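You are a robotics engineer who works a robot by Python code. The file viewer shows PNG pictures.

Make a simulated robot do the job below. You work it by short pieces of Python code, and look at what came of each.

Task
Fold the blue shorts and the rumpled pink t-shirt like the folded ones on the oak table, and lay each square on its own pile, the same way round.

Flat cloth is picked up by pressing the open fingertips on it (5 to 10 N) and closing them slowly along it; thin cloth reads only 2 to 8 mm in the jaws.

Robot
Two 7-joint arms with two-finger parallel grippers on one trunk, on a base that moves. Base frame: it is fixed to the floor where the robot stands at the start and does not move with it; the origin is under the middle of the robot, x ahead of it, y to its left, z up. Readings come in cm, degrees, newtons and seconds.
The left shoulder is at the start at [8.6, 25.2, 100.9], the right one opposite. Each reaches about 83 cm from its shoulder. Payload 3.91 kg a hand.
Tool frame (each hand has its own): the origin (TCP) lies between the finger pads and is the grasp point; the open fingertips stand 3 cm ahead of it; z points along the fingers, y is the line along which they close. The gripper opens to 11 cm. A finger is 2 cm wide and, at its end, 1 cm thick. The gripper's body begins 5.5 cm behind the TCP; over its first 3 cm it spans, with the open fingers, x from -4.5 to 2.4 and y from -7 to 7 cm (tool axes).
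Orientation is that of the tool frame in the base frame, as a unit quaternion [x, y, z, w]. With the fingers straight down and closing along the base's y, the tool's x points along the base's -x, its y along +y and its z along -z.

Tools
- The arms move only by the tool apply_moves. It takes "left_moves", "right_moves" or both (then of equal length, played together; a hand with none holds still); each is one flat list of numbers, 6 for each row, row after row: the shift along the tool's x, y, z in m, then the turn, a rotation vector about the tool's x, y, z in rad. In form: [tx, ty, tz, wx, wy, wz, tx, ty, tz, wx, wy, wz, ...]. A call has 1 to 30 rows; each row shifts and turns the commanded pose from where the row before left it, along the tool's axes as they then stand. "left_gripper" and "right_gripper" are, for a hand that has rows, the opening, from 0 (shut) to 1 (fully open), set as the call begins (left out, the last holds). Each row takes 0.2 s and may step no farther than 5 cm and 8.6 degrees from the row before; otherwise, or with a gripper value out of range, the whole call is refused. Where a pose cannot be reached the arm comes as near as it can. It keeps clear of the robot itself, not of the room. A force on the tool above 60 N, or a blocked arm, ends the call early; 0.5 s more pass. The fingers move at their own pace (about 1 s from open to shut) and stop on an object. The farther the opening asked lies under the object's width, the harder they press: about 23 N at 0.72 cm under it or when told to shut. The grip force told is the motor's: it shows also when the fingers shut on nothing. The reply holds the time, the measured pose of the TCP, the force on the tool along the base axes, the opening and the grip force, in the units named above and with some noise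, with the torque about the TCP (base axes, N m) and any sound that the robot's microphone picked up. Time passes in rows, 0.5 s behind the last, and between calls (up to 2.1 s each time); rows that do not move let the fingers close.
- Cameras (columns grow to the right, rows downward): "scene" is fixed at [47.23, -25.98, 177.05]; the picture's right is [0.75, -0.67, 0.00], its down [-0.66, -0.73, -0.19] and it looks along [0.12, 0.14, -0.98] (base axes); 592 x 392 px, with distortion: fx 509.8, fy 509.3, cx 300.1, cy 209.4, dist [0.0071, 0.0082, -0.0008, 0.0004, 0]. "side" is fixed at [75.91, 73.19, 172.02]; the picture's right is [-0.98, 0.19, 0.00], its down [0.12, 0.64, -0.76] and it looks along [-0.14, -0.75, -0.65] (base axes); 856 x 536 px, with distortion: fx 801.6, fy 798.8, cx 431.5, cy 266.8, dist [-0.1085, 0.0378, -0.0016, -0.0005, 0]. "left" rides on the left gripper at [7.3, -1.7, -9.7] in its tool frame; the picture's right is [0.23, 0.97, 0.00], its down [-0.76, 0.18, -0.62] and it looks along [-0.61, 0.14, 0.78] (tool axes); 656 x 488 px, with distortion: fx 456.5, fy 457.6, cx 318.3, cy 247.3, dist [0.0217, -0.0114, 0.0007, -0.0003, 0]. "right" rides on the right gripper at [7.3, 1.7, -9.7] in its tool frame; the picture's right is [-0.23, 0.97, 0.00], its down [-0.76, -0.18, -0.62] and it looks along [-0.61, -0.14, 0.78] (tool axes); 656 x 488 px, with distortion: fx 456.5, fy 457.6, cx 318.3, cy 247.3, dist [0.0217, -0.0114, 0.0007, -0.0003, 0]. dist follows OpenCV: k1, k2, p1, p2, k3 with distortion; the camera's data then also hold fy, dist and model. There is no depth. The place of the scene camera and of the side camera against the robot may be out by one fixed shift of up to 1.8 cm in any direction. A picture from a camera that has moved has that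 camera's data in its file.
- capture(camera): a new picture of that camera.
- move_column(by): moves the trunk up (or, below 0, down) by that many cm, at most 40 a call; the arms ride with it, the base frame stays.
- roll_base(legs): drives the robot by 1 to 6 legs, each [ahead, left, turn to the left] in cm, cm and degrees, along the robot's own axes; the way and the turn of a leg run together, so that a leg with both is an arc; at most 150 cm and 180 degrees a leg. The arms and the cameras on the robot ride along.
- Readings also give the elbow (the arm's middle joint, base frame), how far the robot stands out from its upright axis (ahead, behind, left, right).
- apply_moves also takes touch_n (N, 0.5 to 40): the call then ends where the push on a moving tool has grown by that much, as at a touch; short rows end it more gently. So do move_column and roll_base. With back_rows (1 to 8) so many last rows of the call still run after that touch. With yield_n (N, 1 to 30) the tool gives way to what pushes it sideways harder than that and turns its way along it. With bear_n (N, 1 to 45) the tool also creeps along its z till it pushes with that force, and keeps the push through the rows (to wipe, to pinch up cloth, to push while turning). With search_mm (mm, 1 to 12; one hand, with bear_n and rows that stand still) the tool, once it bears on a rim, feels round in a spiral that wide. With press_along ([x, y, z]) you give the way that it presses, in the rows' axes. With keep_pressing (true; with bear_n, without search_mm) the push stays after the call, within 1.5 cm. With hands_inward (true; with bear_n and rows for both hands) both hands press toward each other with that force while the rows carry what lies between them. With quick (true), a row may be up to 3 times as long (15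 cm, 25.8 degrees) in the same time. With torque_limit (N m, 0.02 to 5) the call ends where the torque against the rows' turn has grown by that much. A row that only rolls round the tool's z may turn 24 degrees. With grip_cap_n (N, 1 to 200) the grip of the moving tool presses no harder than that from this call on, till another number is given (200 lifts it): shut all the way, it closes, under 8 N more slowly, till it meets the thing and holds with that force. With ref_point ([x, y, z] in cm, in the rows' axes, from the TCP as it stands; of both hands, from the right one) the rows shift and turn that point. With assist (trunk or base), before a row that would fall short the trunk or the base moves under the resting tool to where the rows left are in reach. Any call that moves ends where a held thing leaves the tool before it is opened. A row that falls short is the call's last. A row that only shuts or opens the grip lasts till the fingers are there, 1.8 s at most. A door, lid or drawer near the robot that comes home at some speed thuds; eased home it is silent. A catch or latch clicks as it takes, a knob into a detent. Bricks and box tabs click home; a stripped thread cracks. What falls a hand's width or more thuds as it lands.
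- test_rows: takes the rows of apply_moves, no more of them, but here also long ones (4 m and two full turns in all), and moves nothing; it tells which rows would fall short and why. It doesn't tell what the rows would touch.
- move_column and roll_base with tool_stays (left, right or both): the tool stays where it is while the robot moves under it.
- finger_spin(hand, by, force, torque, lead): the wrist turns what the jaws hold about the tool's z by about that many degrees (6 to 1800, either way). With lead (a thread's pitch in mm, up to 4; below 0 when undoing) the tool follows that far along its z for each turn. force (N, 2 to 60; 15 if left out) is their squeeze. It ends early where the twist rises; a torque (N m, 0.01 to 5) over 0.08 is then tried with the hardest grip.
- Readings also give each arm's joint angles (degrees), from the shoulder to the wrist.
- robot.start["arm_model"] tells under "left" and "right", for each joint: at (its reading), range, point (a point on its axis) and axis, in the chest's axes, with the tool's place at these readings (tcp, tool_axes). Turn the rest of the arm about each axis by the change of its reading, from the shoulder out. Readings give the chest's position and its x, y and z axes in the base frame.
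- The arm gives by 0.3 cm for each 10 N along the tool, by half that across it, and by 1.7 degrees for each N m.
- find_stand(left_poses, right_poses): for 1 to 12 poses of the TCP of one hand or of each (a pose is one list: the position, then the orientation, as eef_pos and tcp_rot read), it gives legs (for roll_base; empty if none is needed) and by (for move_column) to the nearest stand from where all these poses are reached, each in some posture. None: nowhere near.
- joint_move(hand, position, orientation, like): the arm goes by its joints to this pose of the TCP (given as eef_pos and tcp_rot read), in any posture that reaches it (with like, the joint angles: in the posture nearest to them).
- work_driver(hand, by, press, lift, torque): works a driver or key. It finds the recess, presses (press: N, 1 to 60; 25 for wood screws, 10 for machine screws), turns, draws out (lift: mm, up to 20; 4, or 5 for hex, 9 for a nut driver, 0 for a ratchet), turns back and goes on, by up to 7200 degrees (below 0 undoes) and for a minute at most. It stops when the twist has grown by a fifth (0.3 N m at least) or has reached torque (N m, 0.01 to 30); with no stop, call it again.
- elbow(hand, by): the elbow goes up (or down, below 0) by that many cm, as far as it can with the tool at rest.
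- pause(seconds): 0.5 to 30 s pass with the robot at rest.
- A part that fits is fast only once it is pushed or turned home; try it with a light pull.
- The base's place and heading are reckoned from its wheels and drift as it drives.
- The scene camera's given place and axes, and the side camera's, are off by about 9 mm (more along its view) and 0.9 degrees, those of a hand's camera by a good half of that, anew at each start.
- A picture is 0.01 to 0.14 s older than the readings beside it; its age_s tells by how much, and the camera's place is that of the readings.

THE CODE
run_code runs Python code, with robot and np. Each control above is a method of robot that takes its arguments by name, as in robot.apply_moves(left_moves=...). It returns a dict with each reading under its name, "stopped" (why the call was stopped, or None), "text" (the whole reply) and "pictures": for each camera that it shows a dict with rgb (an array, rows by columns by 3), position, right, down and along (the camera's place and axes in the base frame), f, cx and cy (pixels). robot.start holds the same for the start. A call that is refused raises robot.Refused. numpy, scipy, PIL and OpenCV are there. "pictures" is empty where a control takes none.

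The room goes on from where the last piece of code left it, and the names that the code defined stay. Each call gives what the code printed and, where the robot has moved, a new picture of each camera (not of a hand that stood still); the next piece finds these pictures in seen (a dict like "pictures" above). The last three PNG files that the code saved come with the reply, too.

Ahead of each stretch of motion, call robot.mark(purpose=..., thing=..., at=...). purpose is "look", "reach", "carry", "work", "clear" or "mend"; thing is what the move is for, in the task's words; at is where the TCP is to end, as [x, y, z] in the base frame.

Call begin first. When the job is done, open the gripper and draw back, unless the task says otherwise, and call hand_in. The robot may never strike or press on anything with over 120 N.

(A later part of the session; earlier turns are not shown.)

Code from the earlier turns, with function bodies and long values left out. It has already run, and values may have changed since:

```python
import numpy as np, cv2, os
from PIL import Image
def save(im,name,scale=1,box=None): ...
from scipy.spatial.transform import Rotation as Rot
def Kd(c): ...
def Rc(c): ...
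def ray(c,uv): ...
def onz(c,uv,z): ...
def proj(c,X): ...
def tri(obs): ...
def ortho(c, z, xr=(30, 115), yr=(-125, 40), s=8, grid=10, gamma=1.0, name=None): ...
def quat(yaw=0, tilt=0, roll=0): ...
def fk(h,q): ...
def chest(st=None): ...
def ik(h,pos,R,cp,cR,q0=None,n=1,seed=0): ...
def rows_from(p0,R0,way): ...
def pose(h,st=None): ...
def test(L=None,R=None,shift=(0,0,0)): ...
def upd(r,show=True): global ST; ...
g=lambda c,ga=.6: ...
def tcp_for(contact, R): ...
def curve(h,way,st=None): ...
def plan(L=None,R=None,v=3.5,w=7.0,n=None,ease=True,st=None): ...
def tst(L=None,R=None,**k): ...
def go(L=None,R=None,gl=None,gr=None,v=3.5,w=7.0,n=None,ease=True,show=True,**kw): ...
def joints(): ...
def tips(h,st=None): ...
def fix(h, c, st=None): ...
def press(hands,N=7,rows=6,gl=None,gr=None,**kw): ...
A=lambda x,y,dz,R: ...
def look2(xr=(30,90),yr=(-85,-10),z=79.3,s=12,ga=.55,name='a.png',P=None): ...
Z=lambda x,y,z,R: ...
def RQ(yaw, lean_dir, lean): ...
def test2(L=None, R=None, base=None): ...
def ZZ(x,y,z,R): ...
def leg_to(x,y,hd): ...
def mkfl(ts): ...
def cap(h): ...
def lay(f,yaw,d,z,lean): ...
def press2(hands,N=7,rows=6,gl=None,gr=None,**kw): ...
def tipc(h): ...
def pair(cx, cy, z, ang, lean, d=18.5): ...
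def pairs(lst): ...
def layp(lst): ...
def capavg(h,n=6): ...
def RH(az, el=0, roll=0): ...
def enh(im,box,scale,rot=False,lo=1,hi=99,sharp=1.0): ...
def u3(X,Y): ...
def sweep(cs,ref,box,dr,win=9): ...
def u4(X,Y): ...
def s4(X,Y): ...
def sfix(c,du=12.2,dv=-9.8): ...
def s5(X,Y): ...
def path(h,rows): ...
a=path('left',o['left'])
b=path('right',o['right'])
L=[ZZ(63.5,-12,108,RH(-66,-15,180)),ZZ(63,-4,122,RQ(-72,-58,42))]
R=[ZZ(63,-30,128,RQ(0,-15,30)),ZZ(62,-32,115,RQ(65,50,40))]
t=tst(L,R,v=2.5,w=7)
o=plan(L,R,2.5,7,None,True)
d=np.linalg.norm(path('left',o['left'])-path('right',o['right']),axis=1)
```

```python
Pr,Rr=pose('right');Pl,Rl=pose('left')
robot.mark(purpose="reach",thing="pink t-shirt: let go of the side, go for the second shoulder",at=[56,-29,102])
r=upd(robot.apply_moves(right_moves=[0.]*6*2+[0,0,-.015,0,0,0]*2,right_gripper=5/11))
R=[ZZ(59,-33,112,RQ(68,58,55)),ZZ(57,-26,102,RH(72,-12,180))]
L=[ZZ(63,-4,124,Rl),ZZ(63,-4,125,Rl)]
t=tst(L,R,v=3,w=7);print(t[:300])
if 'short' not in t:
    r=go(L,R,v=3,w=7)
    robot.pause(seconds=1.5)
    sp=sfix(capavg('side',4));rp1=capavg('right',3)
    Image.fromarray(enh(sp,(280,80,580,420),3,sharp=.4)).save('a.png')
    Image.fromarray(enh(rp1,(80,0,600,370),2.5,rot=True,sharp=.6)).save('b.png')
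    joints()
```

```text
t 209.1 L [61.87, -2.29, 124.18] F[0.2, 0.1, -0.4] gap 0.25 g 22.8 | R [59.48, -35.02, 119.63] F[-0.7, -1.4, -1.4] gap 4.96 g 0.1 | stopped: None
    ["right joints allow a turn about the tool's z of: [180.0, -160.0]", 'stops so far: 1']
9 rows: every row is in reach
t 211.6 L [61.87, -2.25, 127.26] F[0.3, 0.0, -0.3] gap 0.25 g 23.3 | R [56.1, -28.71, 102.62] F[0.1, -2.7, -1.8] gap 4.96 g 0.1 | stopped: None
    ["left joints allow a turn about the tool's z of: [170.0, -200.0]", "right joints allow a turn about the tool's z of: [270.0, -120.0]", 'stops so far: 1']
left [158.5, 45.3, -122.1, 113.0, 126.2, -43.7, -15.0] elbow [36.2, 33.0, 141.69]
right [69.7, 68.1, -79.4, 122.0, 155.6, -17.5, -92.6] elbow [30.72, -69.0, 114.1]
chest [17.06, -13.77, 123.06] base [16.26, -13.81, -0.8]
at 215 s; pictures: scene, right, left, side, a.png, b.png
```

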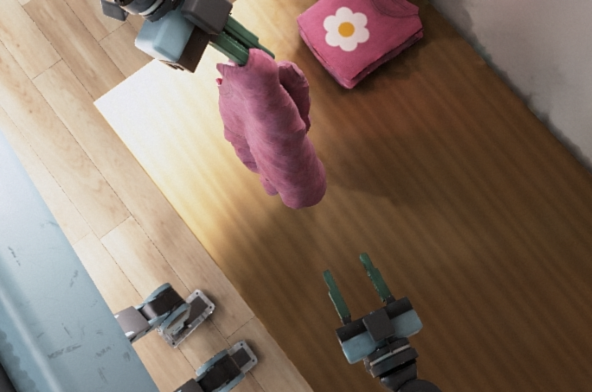

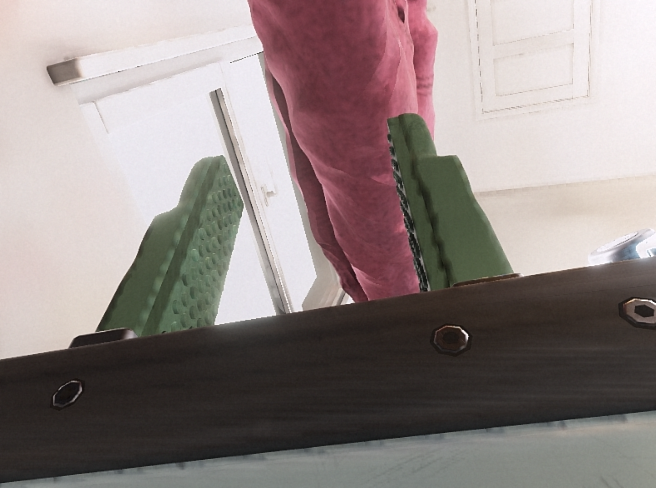

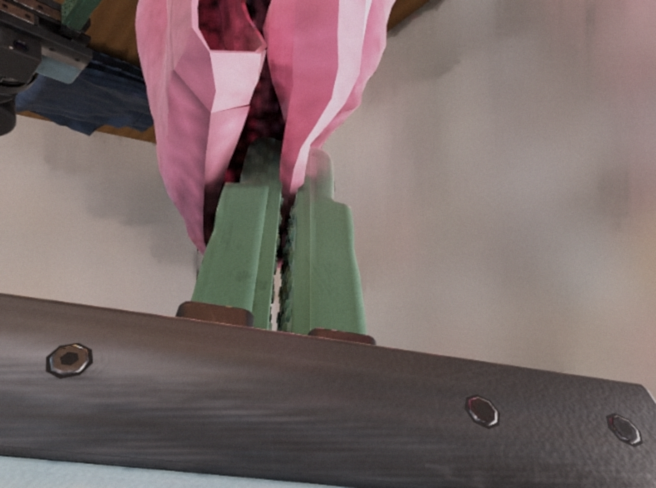

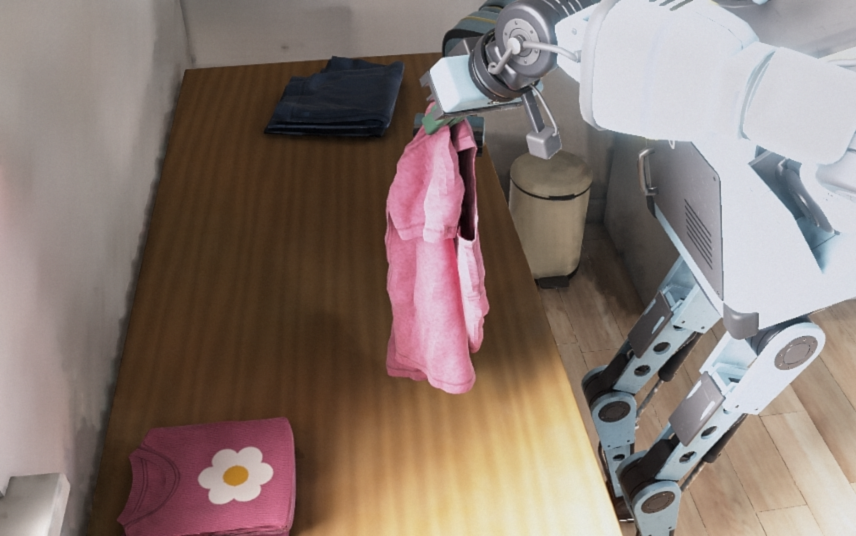

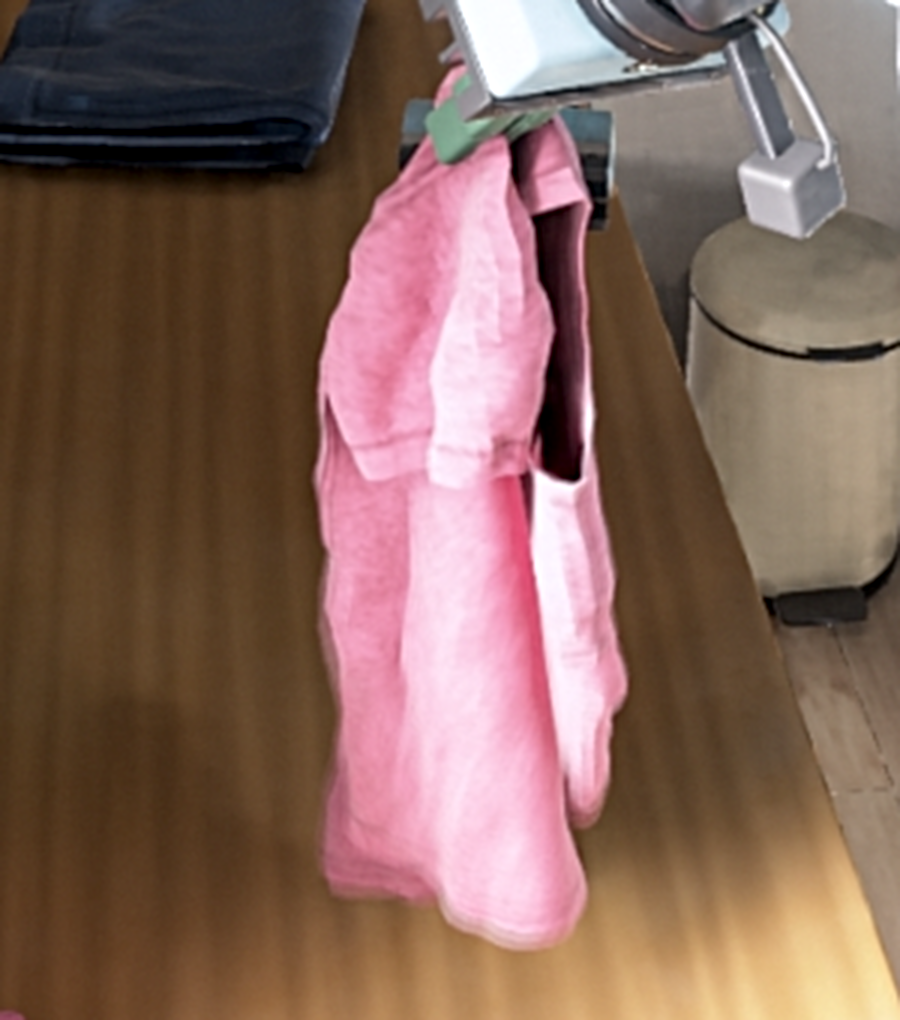

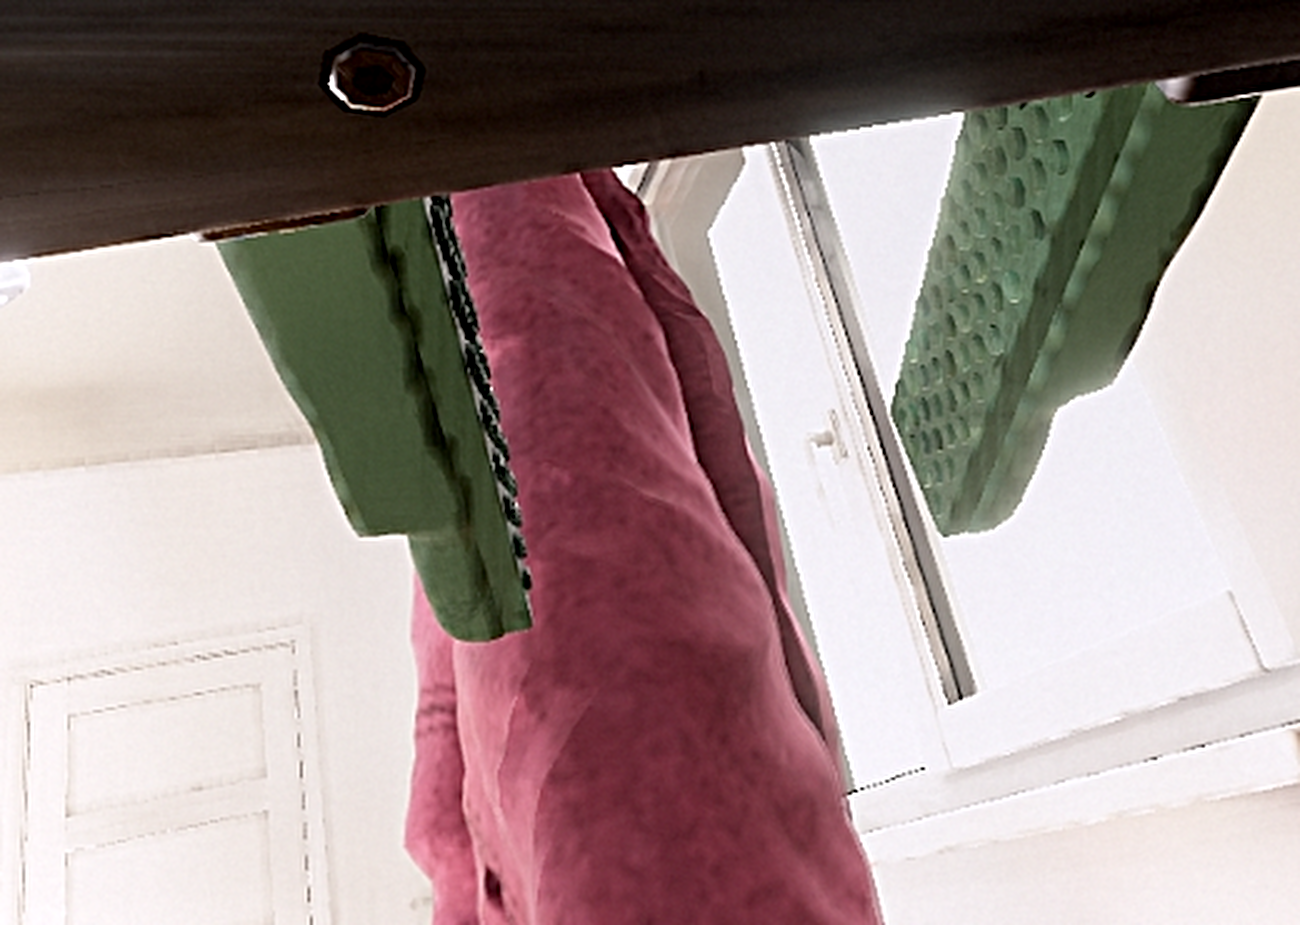

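```python
sp=sfix(cap('side'));rp1=cap('right')
X,e=tri([(sp,(476.7,298)),(rp1,(430,88))]);print(X.round(1),e, tipc('left'))
for yaw,ld,ln in ((40,50,28),(50,60,30),(60,70,30),(45,45,35)):
    L=[ZZ(65,-6,126,RQ(yaw-55,-5,33)),ZZ(66,-8,127,RQ(yaw,ld,ln))]
    print(yaw,tst(L,None,v=3,w=7)[:300])
for az in (20,30,40):
    RR=RH(az,20,180);S1=np.array([65,-13,102.]);p=S1-10*RR.apply([0,0,1])
    print(az,p.round(1),tst(None,[ZZ(*p,RR),ZZ(*(S1+2.5*RR.apply([0,0,1])),RR)],v=3)[:300])
```

```text
[ 58.6   4.6 105.6] [0.30021194720987265, 0.300211947209871] [ 62.95  -3.95 125.04]
40 18 rows: every row is in reach
50 20 rows: every row is in reach
60 21 rows: every row is in reach
45 19 rows: every row is in reach
20 [ 56.2 -16.2  98.6] 15 rows: every row is in reach
30 [ 56.9 -17.7  98.6] 14 rows: every row is in reach
40 [ 57.8 -19.   98.6] 13 rows: every row is in reach
at 215 s; pictures: scene, side
```

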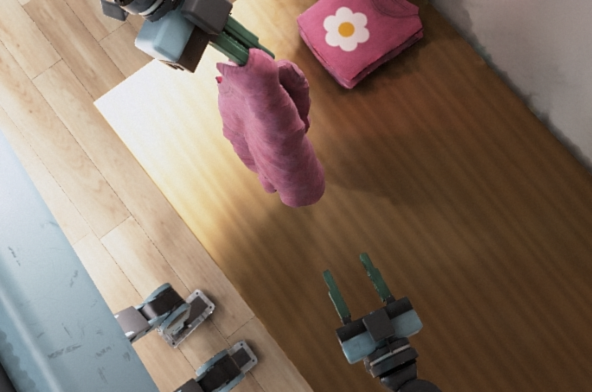

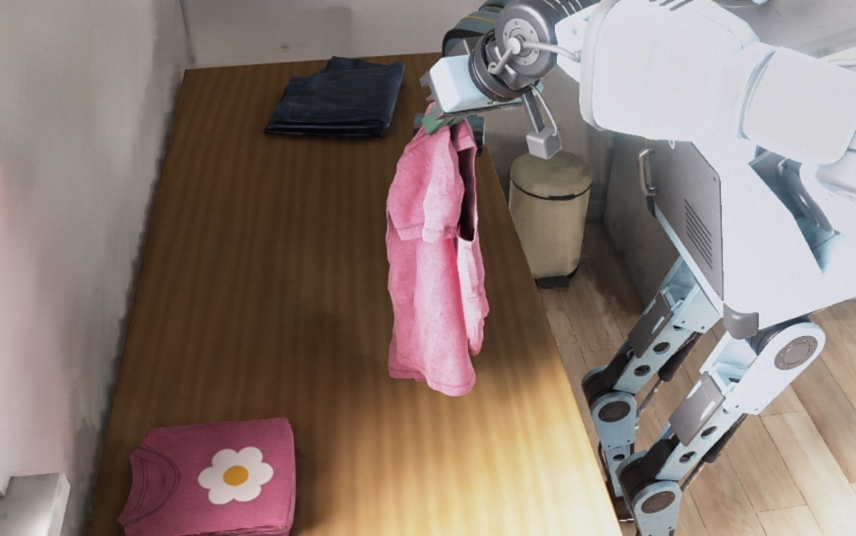

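```python
L=[ZZ(67,-4.5,125,RQ(-8,-2,35)),ZZ(70,-5,125,RQ(52,62,32))]
RR=RH(38,12,180);S1=np.array([65,-13.2,105.6]);p=S1-12*RR.apply([0,0,1])
R=[ZZ(56,-24,102.5,RH(55,0,180)),ZZ(*p,RR)]
t=tst(L,R,v=3,w=6);print(t[:300],p)
if 'short' not in t:
    r=go(L,R,gr=4.5,v=3,w=6)
    robot.pause(seconds=2)
    sp2=sfix(cap('side'));rp2=cap('right');sc2=cap('scene')
    Image.fromarray(enh(sp2,(250,60,550,400),3,sharp=.3)).save('a.png')
    Image.fromarray(enh(rp2,(80,0,600,370),2.5,rot=True,sharp=.4)).save('b.png')
    joints()
```

```text
23 rows: every row is in reach [ 55.75 -20.43 103.11]
t 220.3 L [69.23, -6.4, 127.45] F[-0.2, 0.3, -1.3] gap 0.25 g 23.5 | R [53.38, -22.24, 102.4] F[-0.5, -3.4, -3.1] gap 4.46 g 0.0 | stopped: None
    ["left joints allow a turn about the tool's z of: [280.0, -70.0]", "right joints allow a turn about the tool's z of: [310.0, -100.0]", 'stops so far: 1']
left [146.6, 0.8, -118.5, 67.7, 109.5, -100.3, 105.3] elbow [45.21, 8.81, 143.61]
right [10.4, 34.5, -38.0, 131.3, 120.8, 11.8, -99.6] elbow [18.21, -56.31, 94.1]
chest [16.98, -13.73, 123.19] base [16.26, -13.81, -0.8]
at 222 s; pictures: scene, right, left, side, a.png, b.png
```

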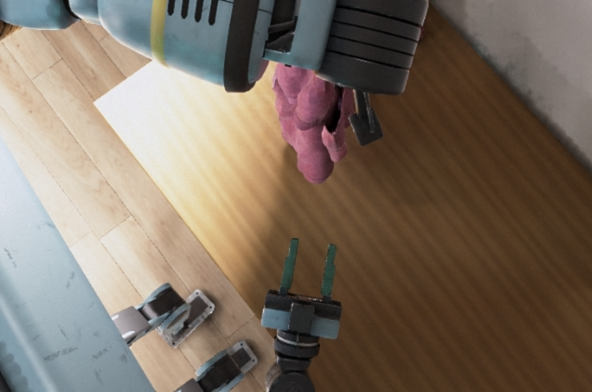

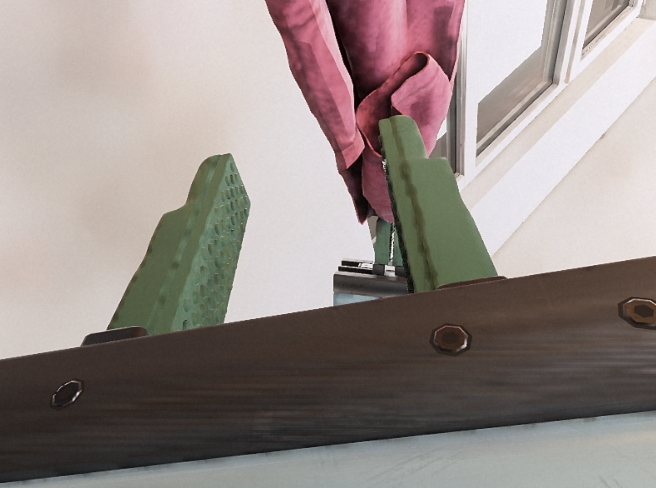

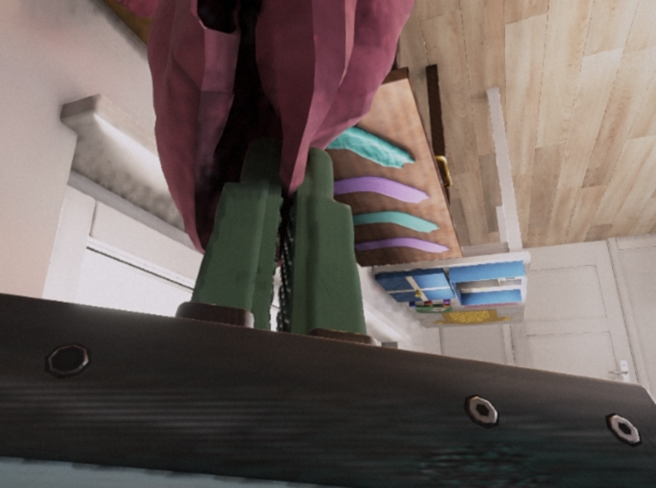

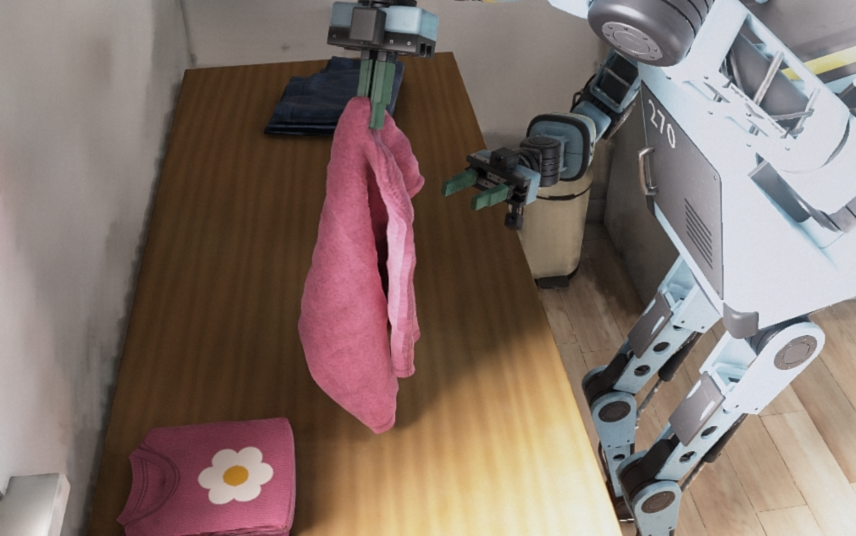

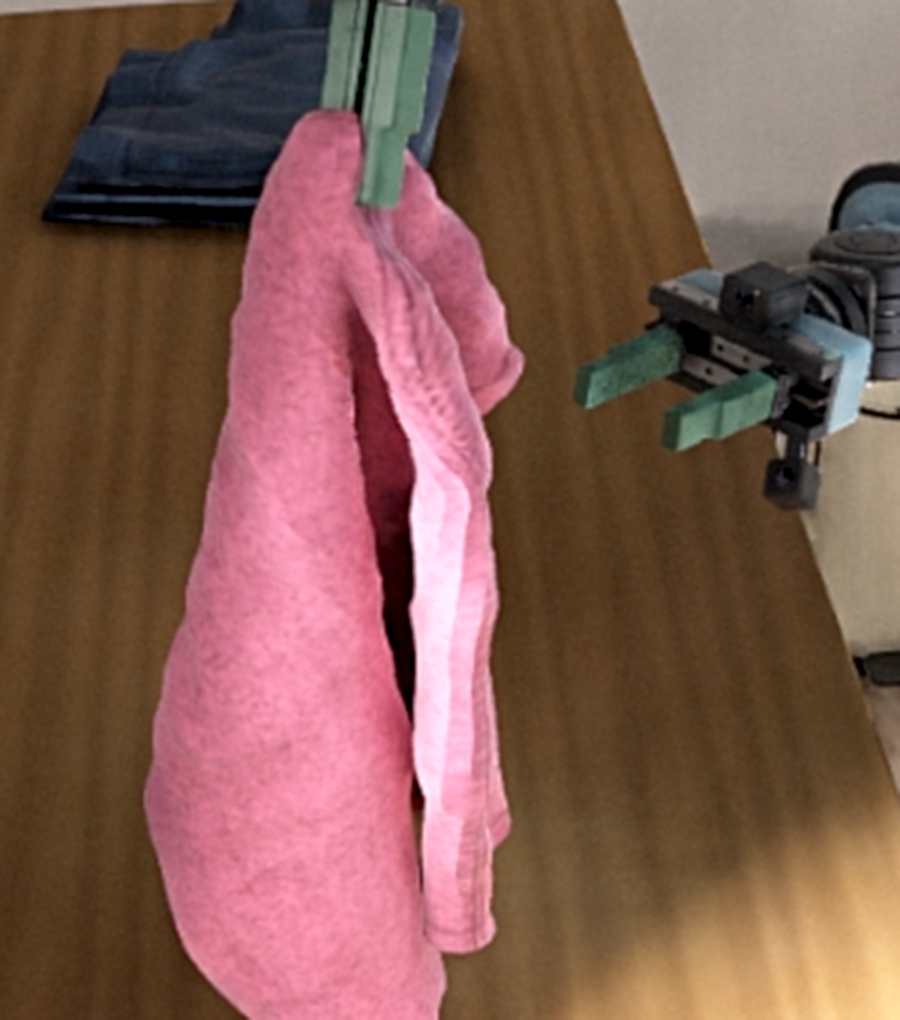

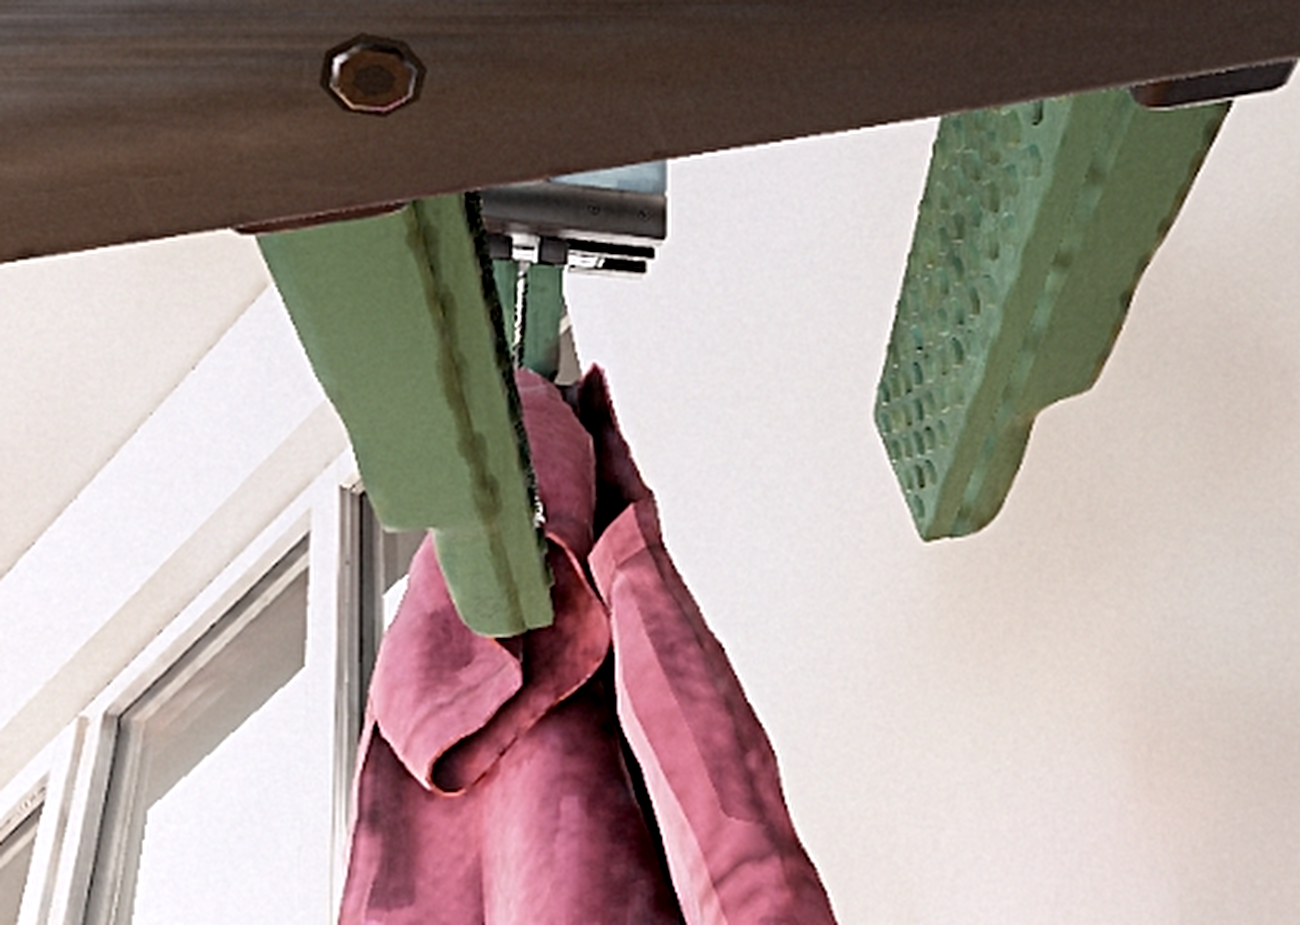

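```python
sc2=capavg('scene',6);rp2=capavg('right',3)
Image.fromarray(enh(sc2,(250,50,390,280),5,sharp=.5)).save('a.png')
Image.fromarray(enh(rp2,(220,0,420,240),5,rot=True,sharp=.6)).save('b.png')
Pr,Rr=pose('right')
for sg in (1,-1): print(proj(sc2,tipc('right')+Rr.apply([0,sg*2.75,0])).round(1))
# epipolar ray of the armhole point drawn by height
c=np.array(rp2['position']);v=ray(rp2,(292,30))[0]
for d in (22,24,26,28,30,32): X=c+v*d;print(d,X.round(1),proj(sc2,X).round(1))
```

```text
[299.4 234.3]
[336.5 240.9]
22 [ 62.9 -15.4 102.8] [330.9 181.1]
24 [ 64.5 -14.4 103.6] [334.7 168.4]
26 [ 66.  -13.5 104.4] [338.5 155.5]
28 [ 67.6 -12.5 105.2] [342.3 142.4]
30 [ 69.2 -11.6 106. ] [346.2 129.2]
32 [ 70.7 -10.6 106.8] [350.1 115.8]
at 222 s; pictures: a.png, b.png
```

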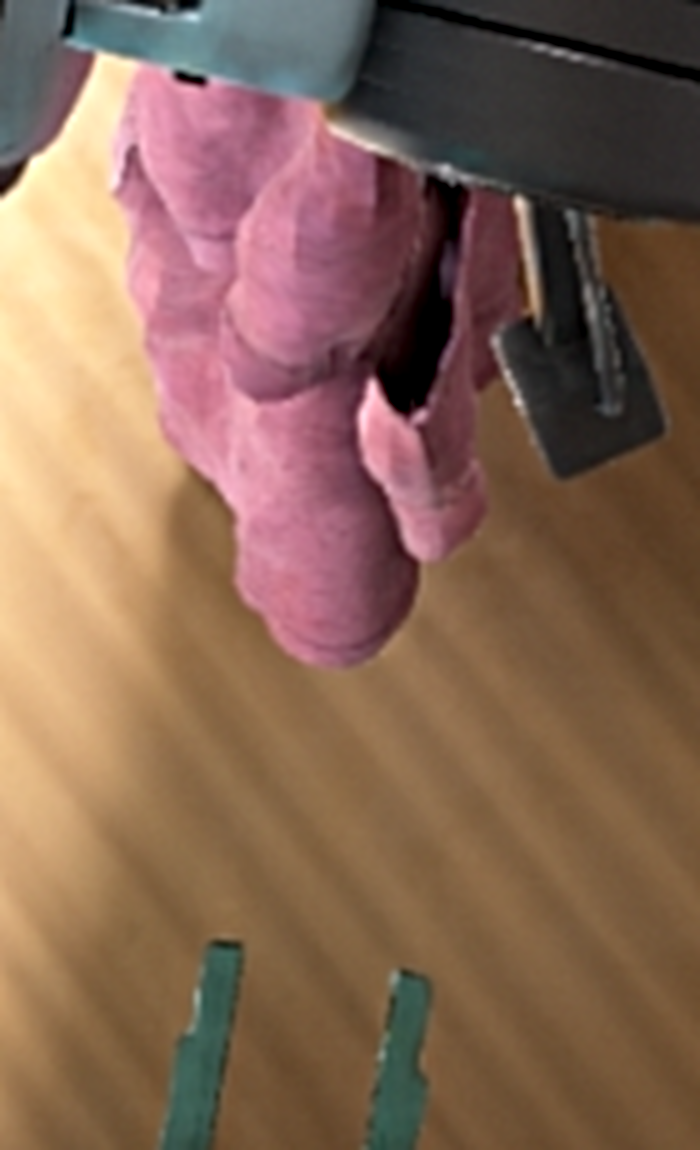

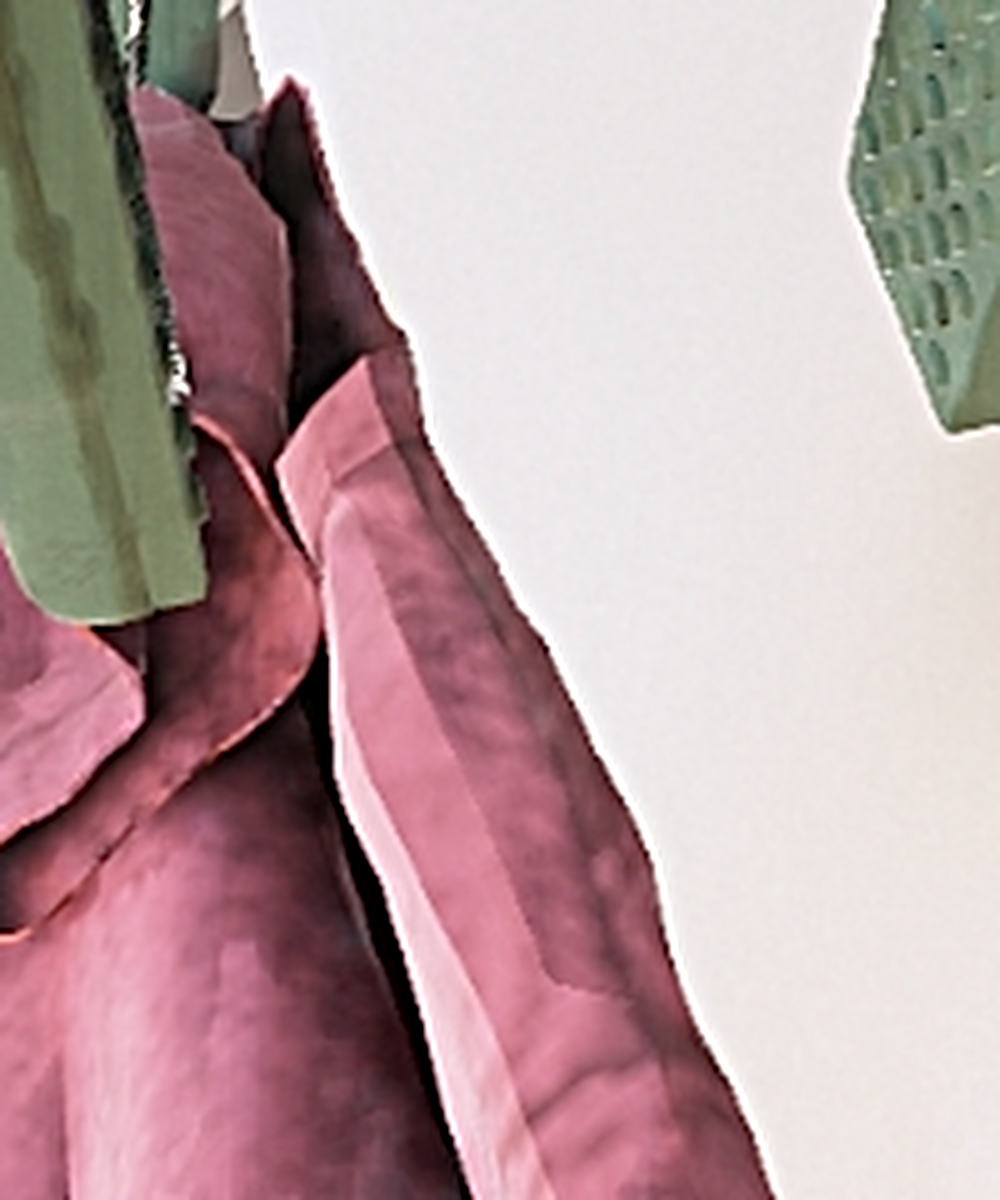

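```python
scc=sfix(sc2,-4.3,4.2)
for k,(a,b) in {'S1':((290,30),(339,148)),'collar':((343,169),(334,134)),'collar L':((365,147),(324.5,126))}.items():
    X,e=tri([(rp2,a),(scc,b)]);print(k,X.round(1),np.round(e,2),Rr.inv().apply(X-tipc('right')).round(1))
print(Rr.as_matrix().round(2))
```

```text
S1 [ 67.6 -12.7 105.1] [0.05 0.05] [ 0.8 -1.2 14.2]
collar [ 65.7 -12.6 114.4] [0.02 0.02] [-8.6 -0.1 14.8]
collar L [ 65.6 -10.8 113.8] [0.18 0.18] [-7.8  1.5 15.7]
[[ 0.16 -0.62  0.77]
 [ 0.12  0.79  0.6 ]
 [-0.98 -0.    0.2 ]]
at 222 s; pictures: none, as the robot has not moved
```

```python
RR=RH(37,-5,180);S1=np.array([67.2,-12.4,106.3]);p=S1-4*RR.apply([0,0,1])
R=[ZZ(*p,RR)]
t=tst(None,R+[ZZ(*(S1+2.7*RR.apply([0,0,1])),RR)],v=2.5);print(t[:300],p)
if 'short' not in t:
    robot.mark(purpose="reach",thing="pink t-shirt: second shoulder",at=S1.tolist())
    r=go(None,R,gr=4.6,v=2.2,w=5)
    rp3=capavg('right',2);sc3=sfix(capavg('scene',4),-4.3,4.2)
    Image.fromarray(enh(sc3,(250,50,390,280),5,sharp=.5)).save('a.png')
    Image.fromarray(enh(rp3,(80,0,600,370),2.5,rot=True,sharp=.4)).save('b.png')
```

```text
10 rows: every row is in reach [ 64.02 -14.8  106.65]
t 224.3 L [69.23, -6.44, 127.51] F[0.3, 0.0, -0.5] gap 0.25 g 22.7 | R [61.61, -16.63, 106.94] F[-0.8, -3.0, -2.8] gap 4.46 g 0.0 | stopped: None
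    ["right joints allow a turn about the tool's z of: [280.0, -130.0]", 'stops so far: 1']
at 224 s; pictures: scene, right, side, a.png, b.png
```

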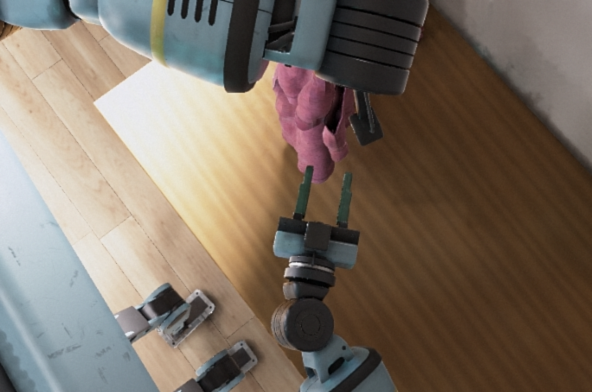

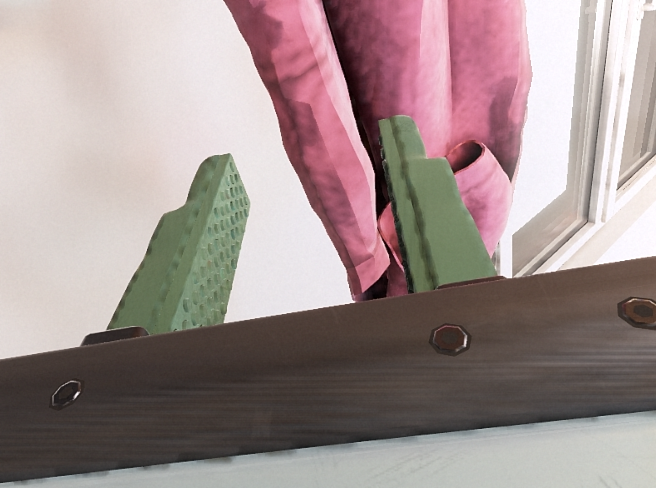

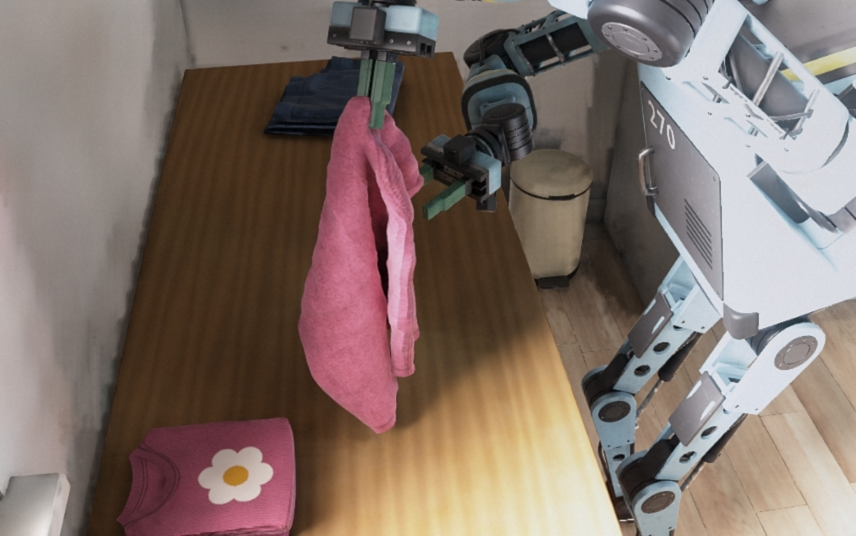

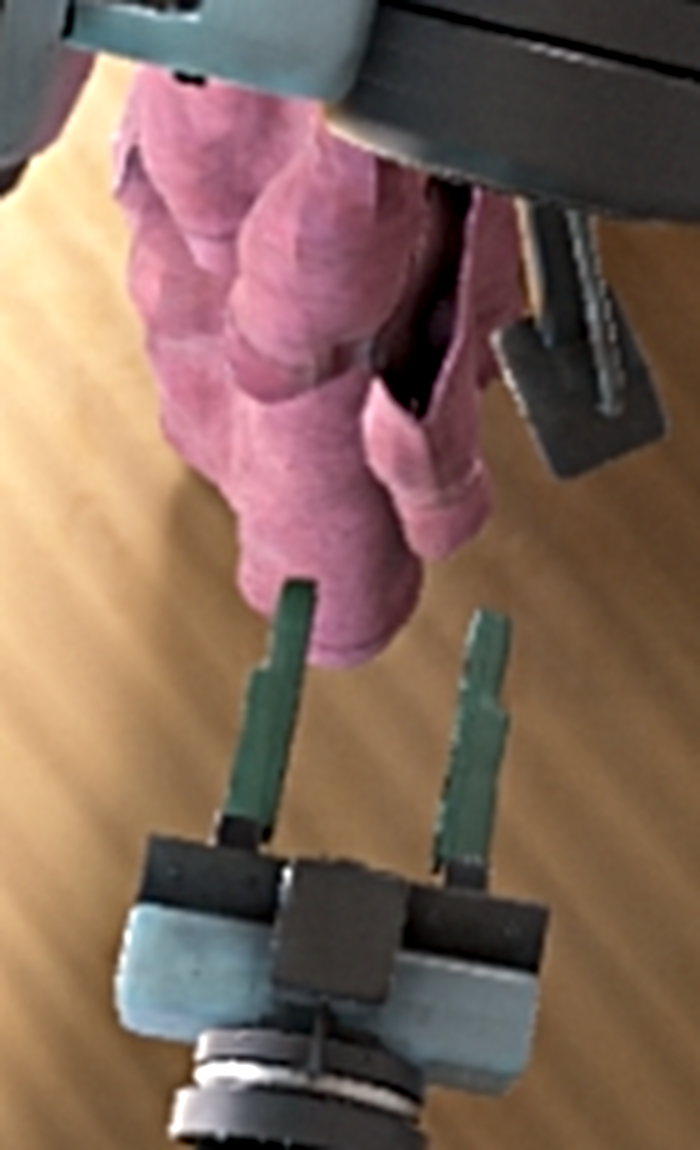

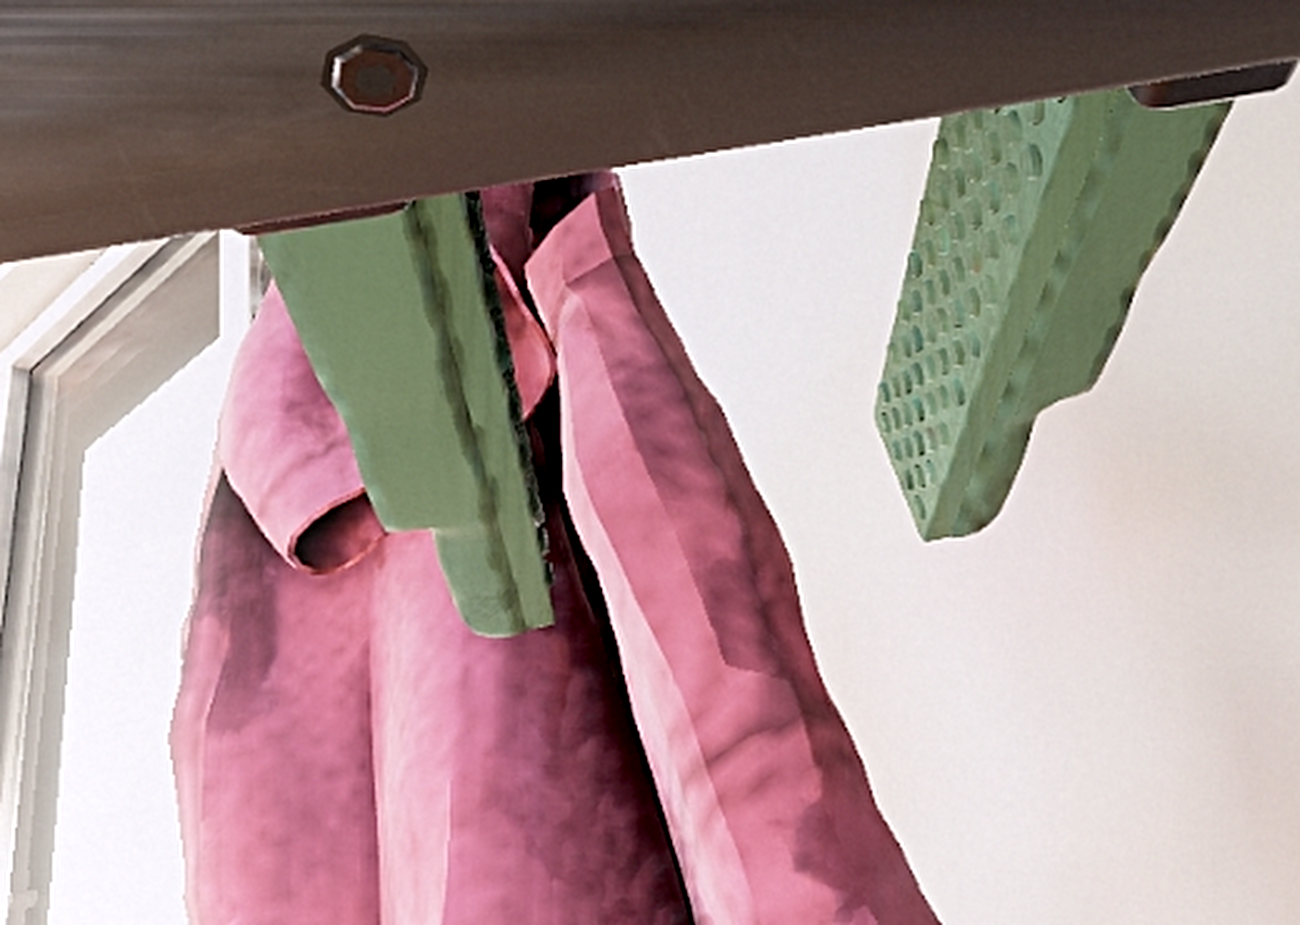

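```python
print(tipc('left'),tipc('right'));joints()
Pr,Rr=pose('right')
def ur(X,Y): return (600-X/2.5,370-Y/2.5)
X,e=tri([(rp2,(290,30)),(rp3,ur(795,730))]);print(X.round(1),np.round(e,2),Rr.inv().apply(X-tipc('right')).round(1))
X,e=tri([(sc3,(339.5,148.5)),(rp3,ur(795,730))]);print(X.round(1),np.round(e,2),Rr.inv().apply(X-tipc('right')).round(1))
X,e=tri([(rp2,(420-550/5,240-978/5)),(rp3,ur(725,663))]);print(X.round(1),np.round(e,2),Rr.inv().apply(X-tipc('right')).round(1))
Image.fromarray(enh(cap('right'),(80,0,600,370),2,rot=True,sharp=.4)).save('b.png')
```

```text
[ 69.98  -5.03 124.97] [ 64.   -14.83 106.7 ]
left [147.0, 0.8, -118.4, 67.8, 109.5, -100.4, 105.3] elbow [45.17, 8.79, 143.51]
right [64.7, 38.8, -75.0, 128.9, 163.4, 47.2, -107.4] elbow [39.8, -57.88, 104.99]
chest [17.07, -13.77, 123.06] base [16.26, -13.81, -0.8]
[ 66.5 -13.5 104.6] [0.14 0.14] [ 1.9 -0.4  3. ]
[ 67.7 -12.9 104.9] [0.08 0.08] [ 1.5 -0.7  4.2]
[ 66.3 -12.7 105.8] [0.2 0.2] [0.7 0.3 3.2]
at 224 s; pictures: b.png
```

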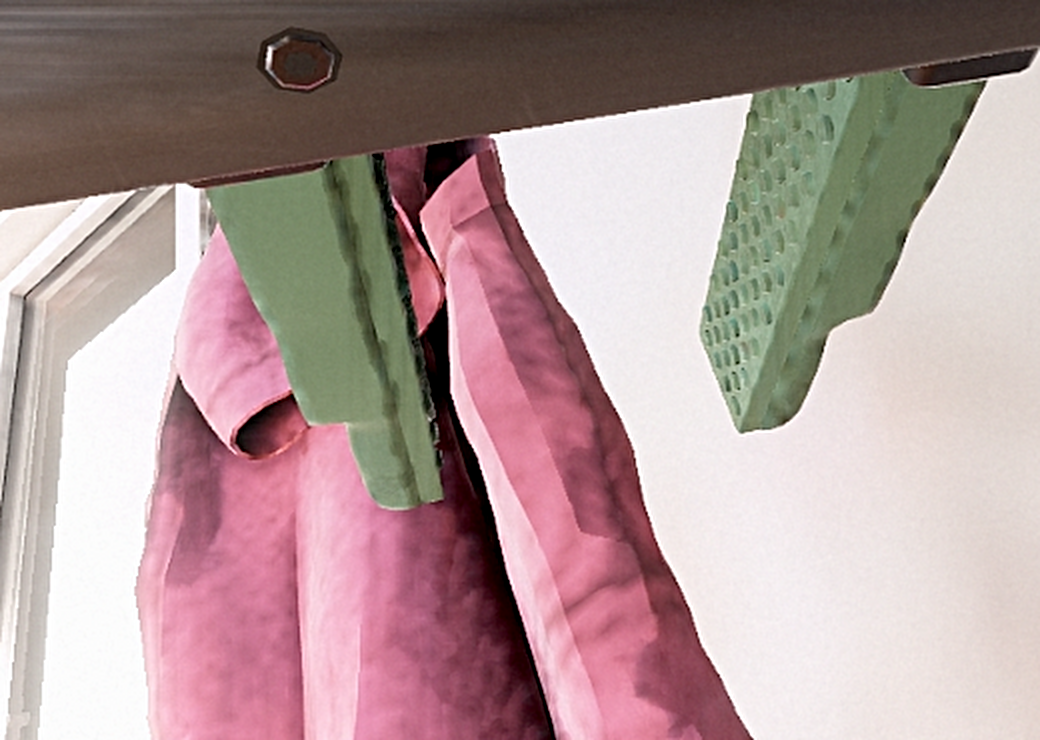

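```python
robot.mark(purpose="reach",thing="pink t-shirt: second shoulder",at=[66.5,-13,106])
tgt=tipc('right')+Rr.apply([0.5,-0.3,6.3])
R=[ZZ(*tgt,Rr)]
t=tst(None,R,v=2);print(t[:300])
if 'short' not in t:
    r=go(None,R,v=2)
    Image.fromarray(enh(capavg('scene',3),(250,50,390,280),4,sharp=.5)).save('a.png')
    Image.fromarray(enh(cap('right'),(80,0,600,370),2,rot=True,sharp=.4)).save('b.png')
```

```text
6 rows: every row is in reach
t 226.0 L [69.24, -6.44, 127.49] F[0.3, -0.4, -1.5] gap 0.25 g 23.4 | R [66.83, -13.13, 105.89] F[-0.8, -3.1, -2.9] gap 4.46 g 0.2 | stopped: None
    ["right joints allow a turn about the tool's z of: [280.0, -140.0]", 'stops so far: 1']
at 226 s; pictures: scene, right, side, a.png, b.png
```

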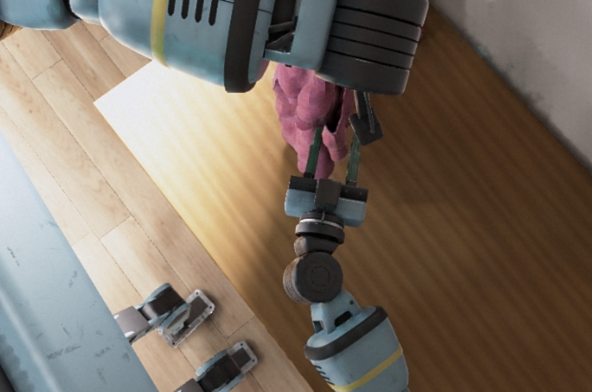

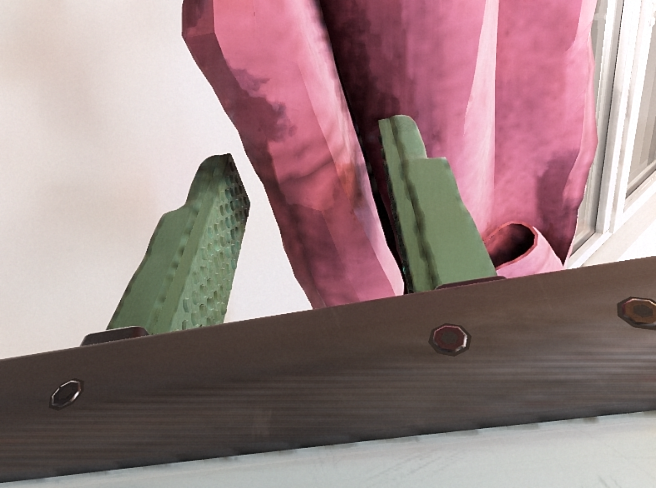

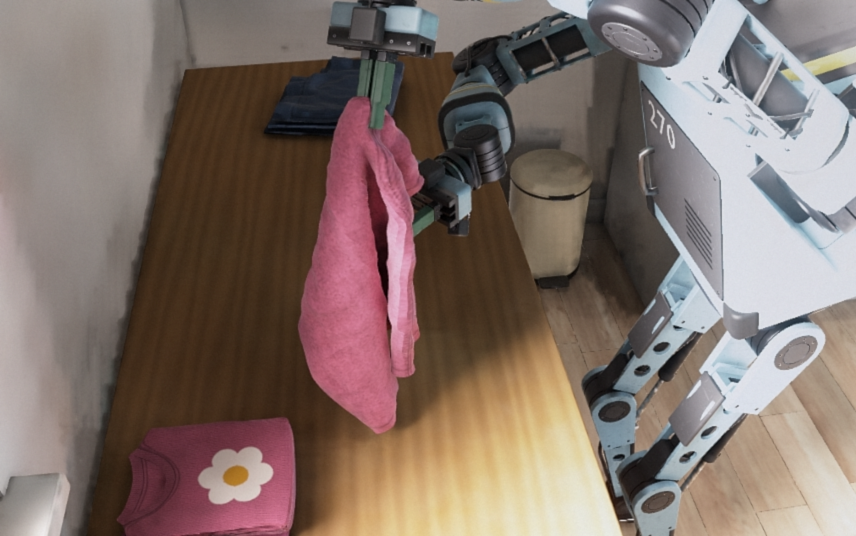

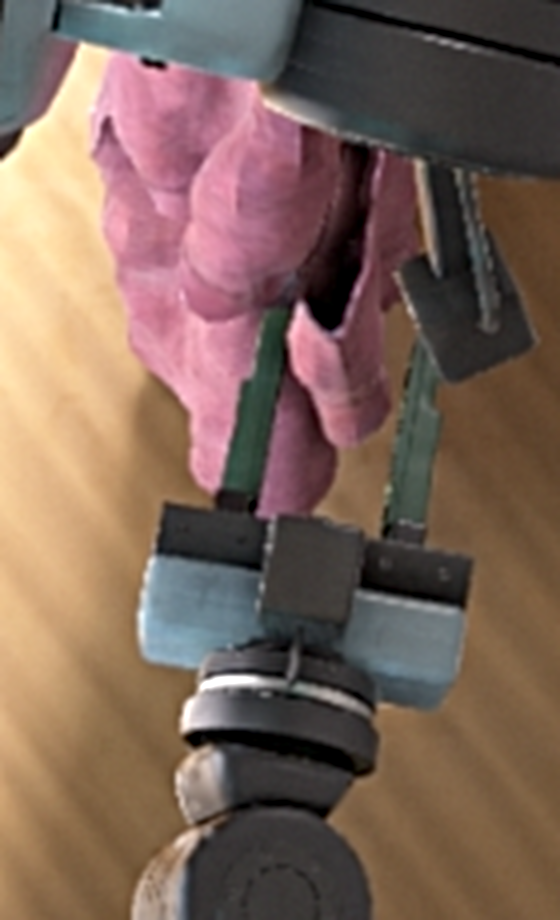

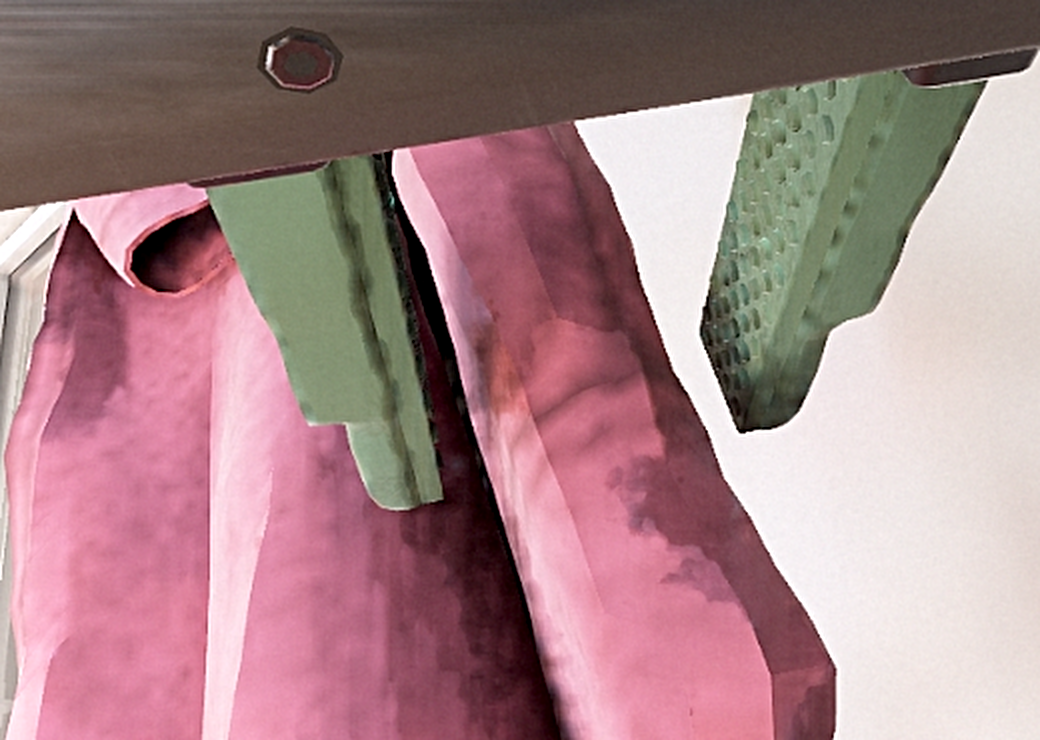

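```python
r=upd(robot.apply_moves(right_moves=[0.]*6*5,right_gripper=0))
Image.fromarray(enh(cap('right'),(80,0,600,370),2,rot=True,sharp=.4)).save('b.png')
L=[ZZ(69.5,-6,124,RQ(-5,10,32)),ZZ(71,-8,123,RQ(-62,-25,32)),ZZ(73,-10,122,RQ(-115,-25,38))]
R=[ZZ(66,-19,109,RH(40,-25,180)),ZZ(64,-26.5,116,RQ(52,12,48)),ZZ(63.2,-31,122,RQ(65,-25,38))]
t=tst(L,R,v=3,w=7);print(t[:500])
o=plan(L,R,3,7,None,True);d=np.linalg.norm(path('left',o['left'])-path('right',o['right']),axis=1);print(d.round(1))
```

```text
t 227.6 L [69.24, -6.43, 127.49] F[0.1, 0.0, -1.5] gap 0.25 g 22.6 | R [66.83, -13.1, 105.94] F[-0.7, -3.1, -2.9] gap 0.25 g 23.4 | stopped: None
    ["right joints allow a turn about the tool's z of: [280.0, -140.0]", 'stops so far: 1']
26 rows: right hand would fall short: row 9, 10, 11, 12, 13, 14, 15, 16, 17, 18, 19, 20, 21, 22, 23, 24, 25 (row 9: joint 3, 5 at its end (1 is at the shoulder); short by 1.1 cm and 3.0 degrees; another posture of the arm reaches the last pose; with assist the robot looks for a place from which the rows are in reach)
[20.3 20.3 20.3 20.3 20.3 20.2 20.2 20.2 20.2 20.2 20.3 20.4 20.4 20.5 20.7 20.8 20.9 21.2 21.5 21.8 22.1 22.4 22.6 22.9 23.1 23.2]
at 228 s; pictures: scene, right, side, b.png
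```

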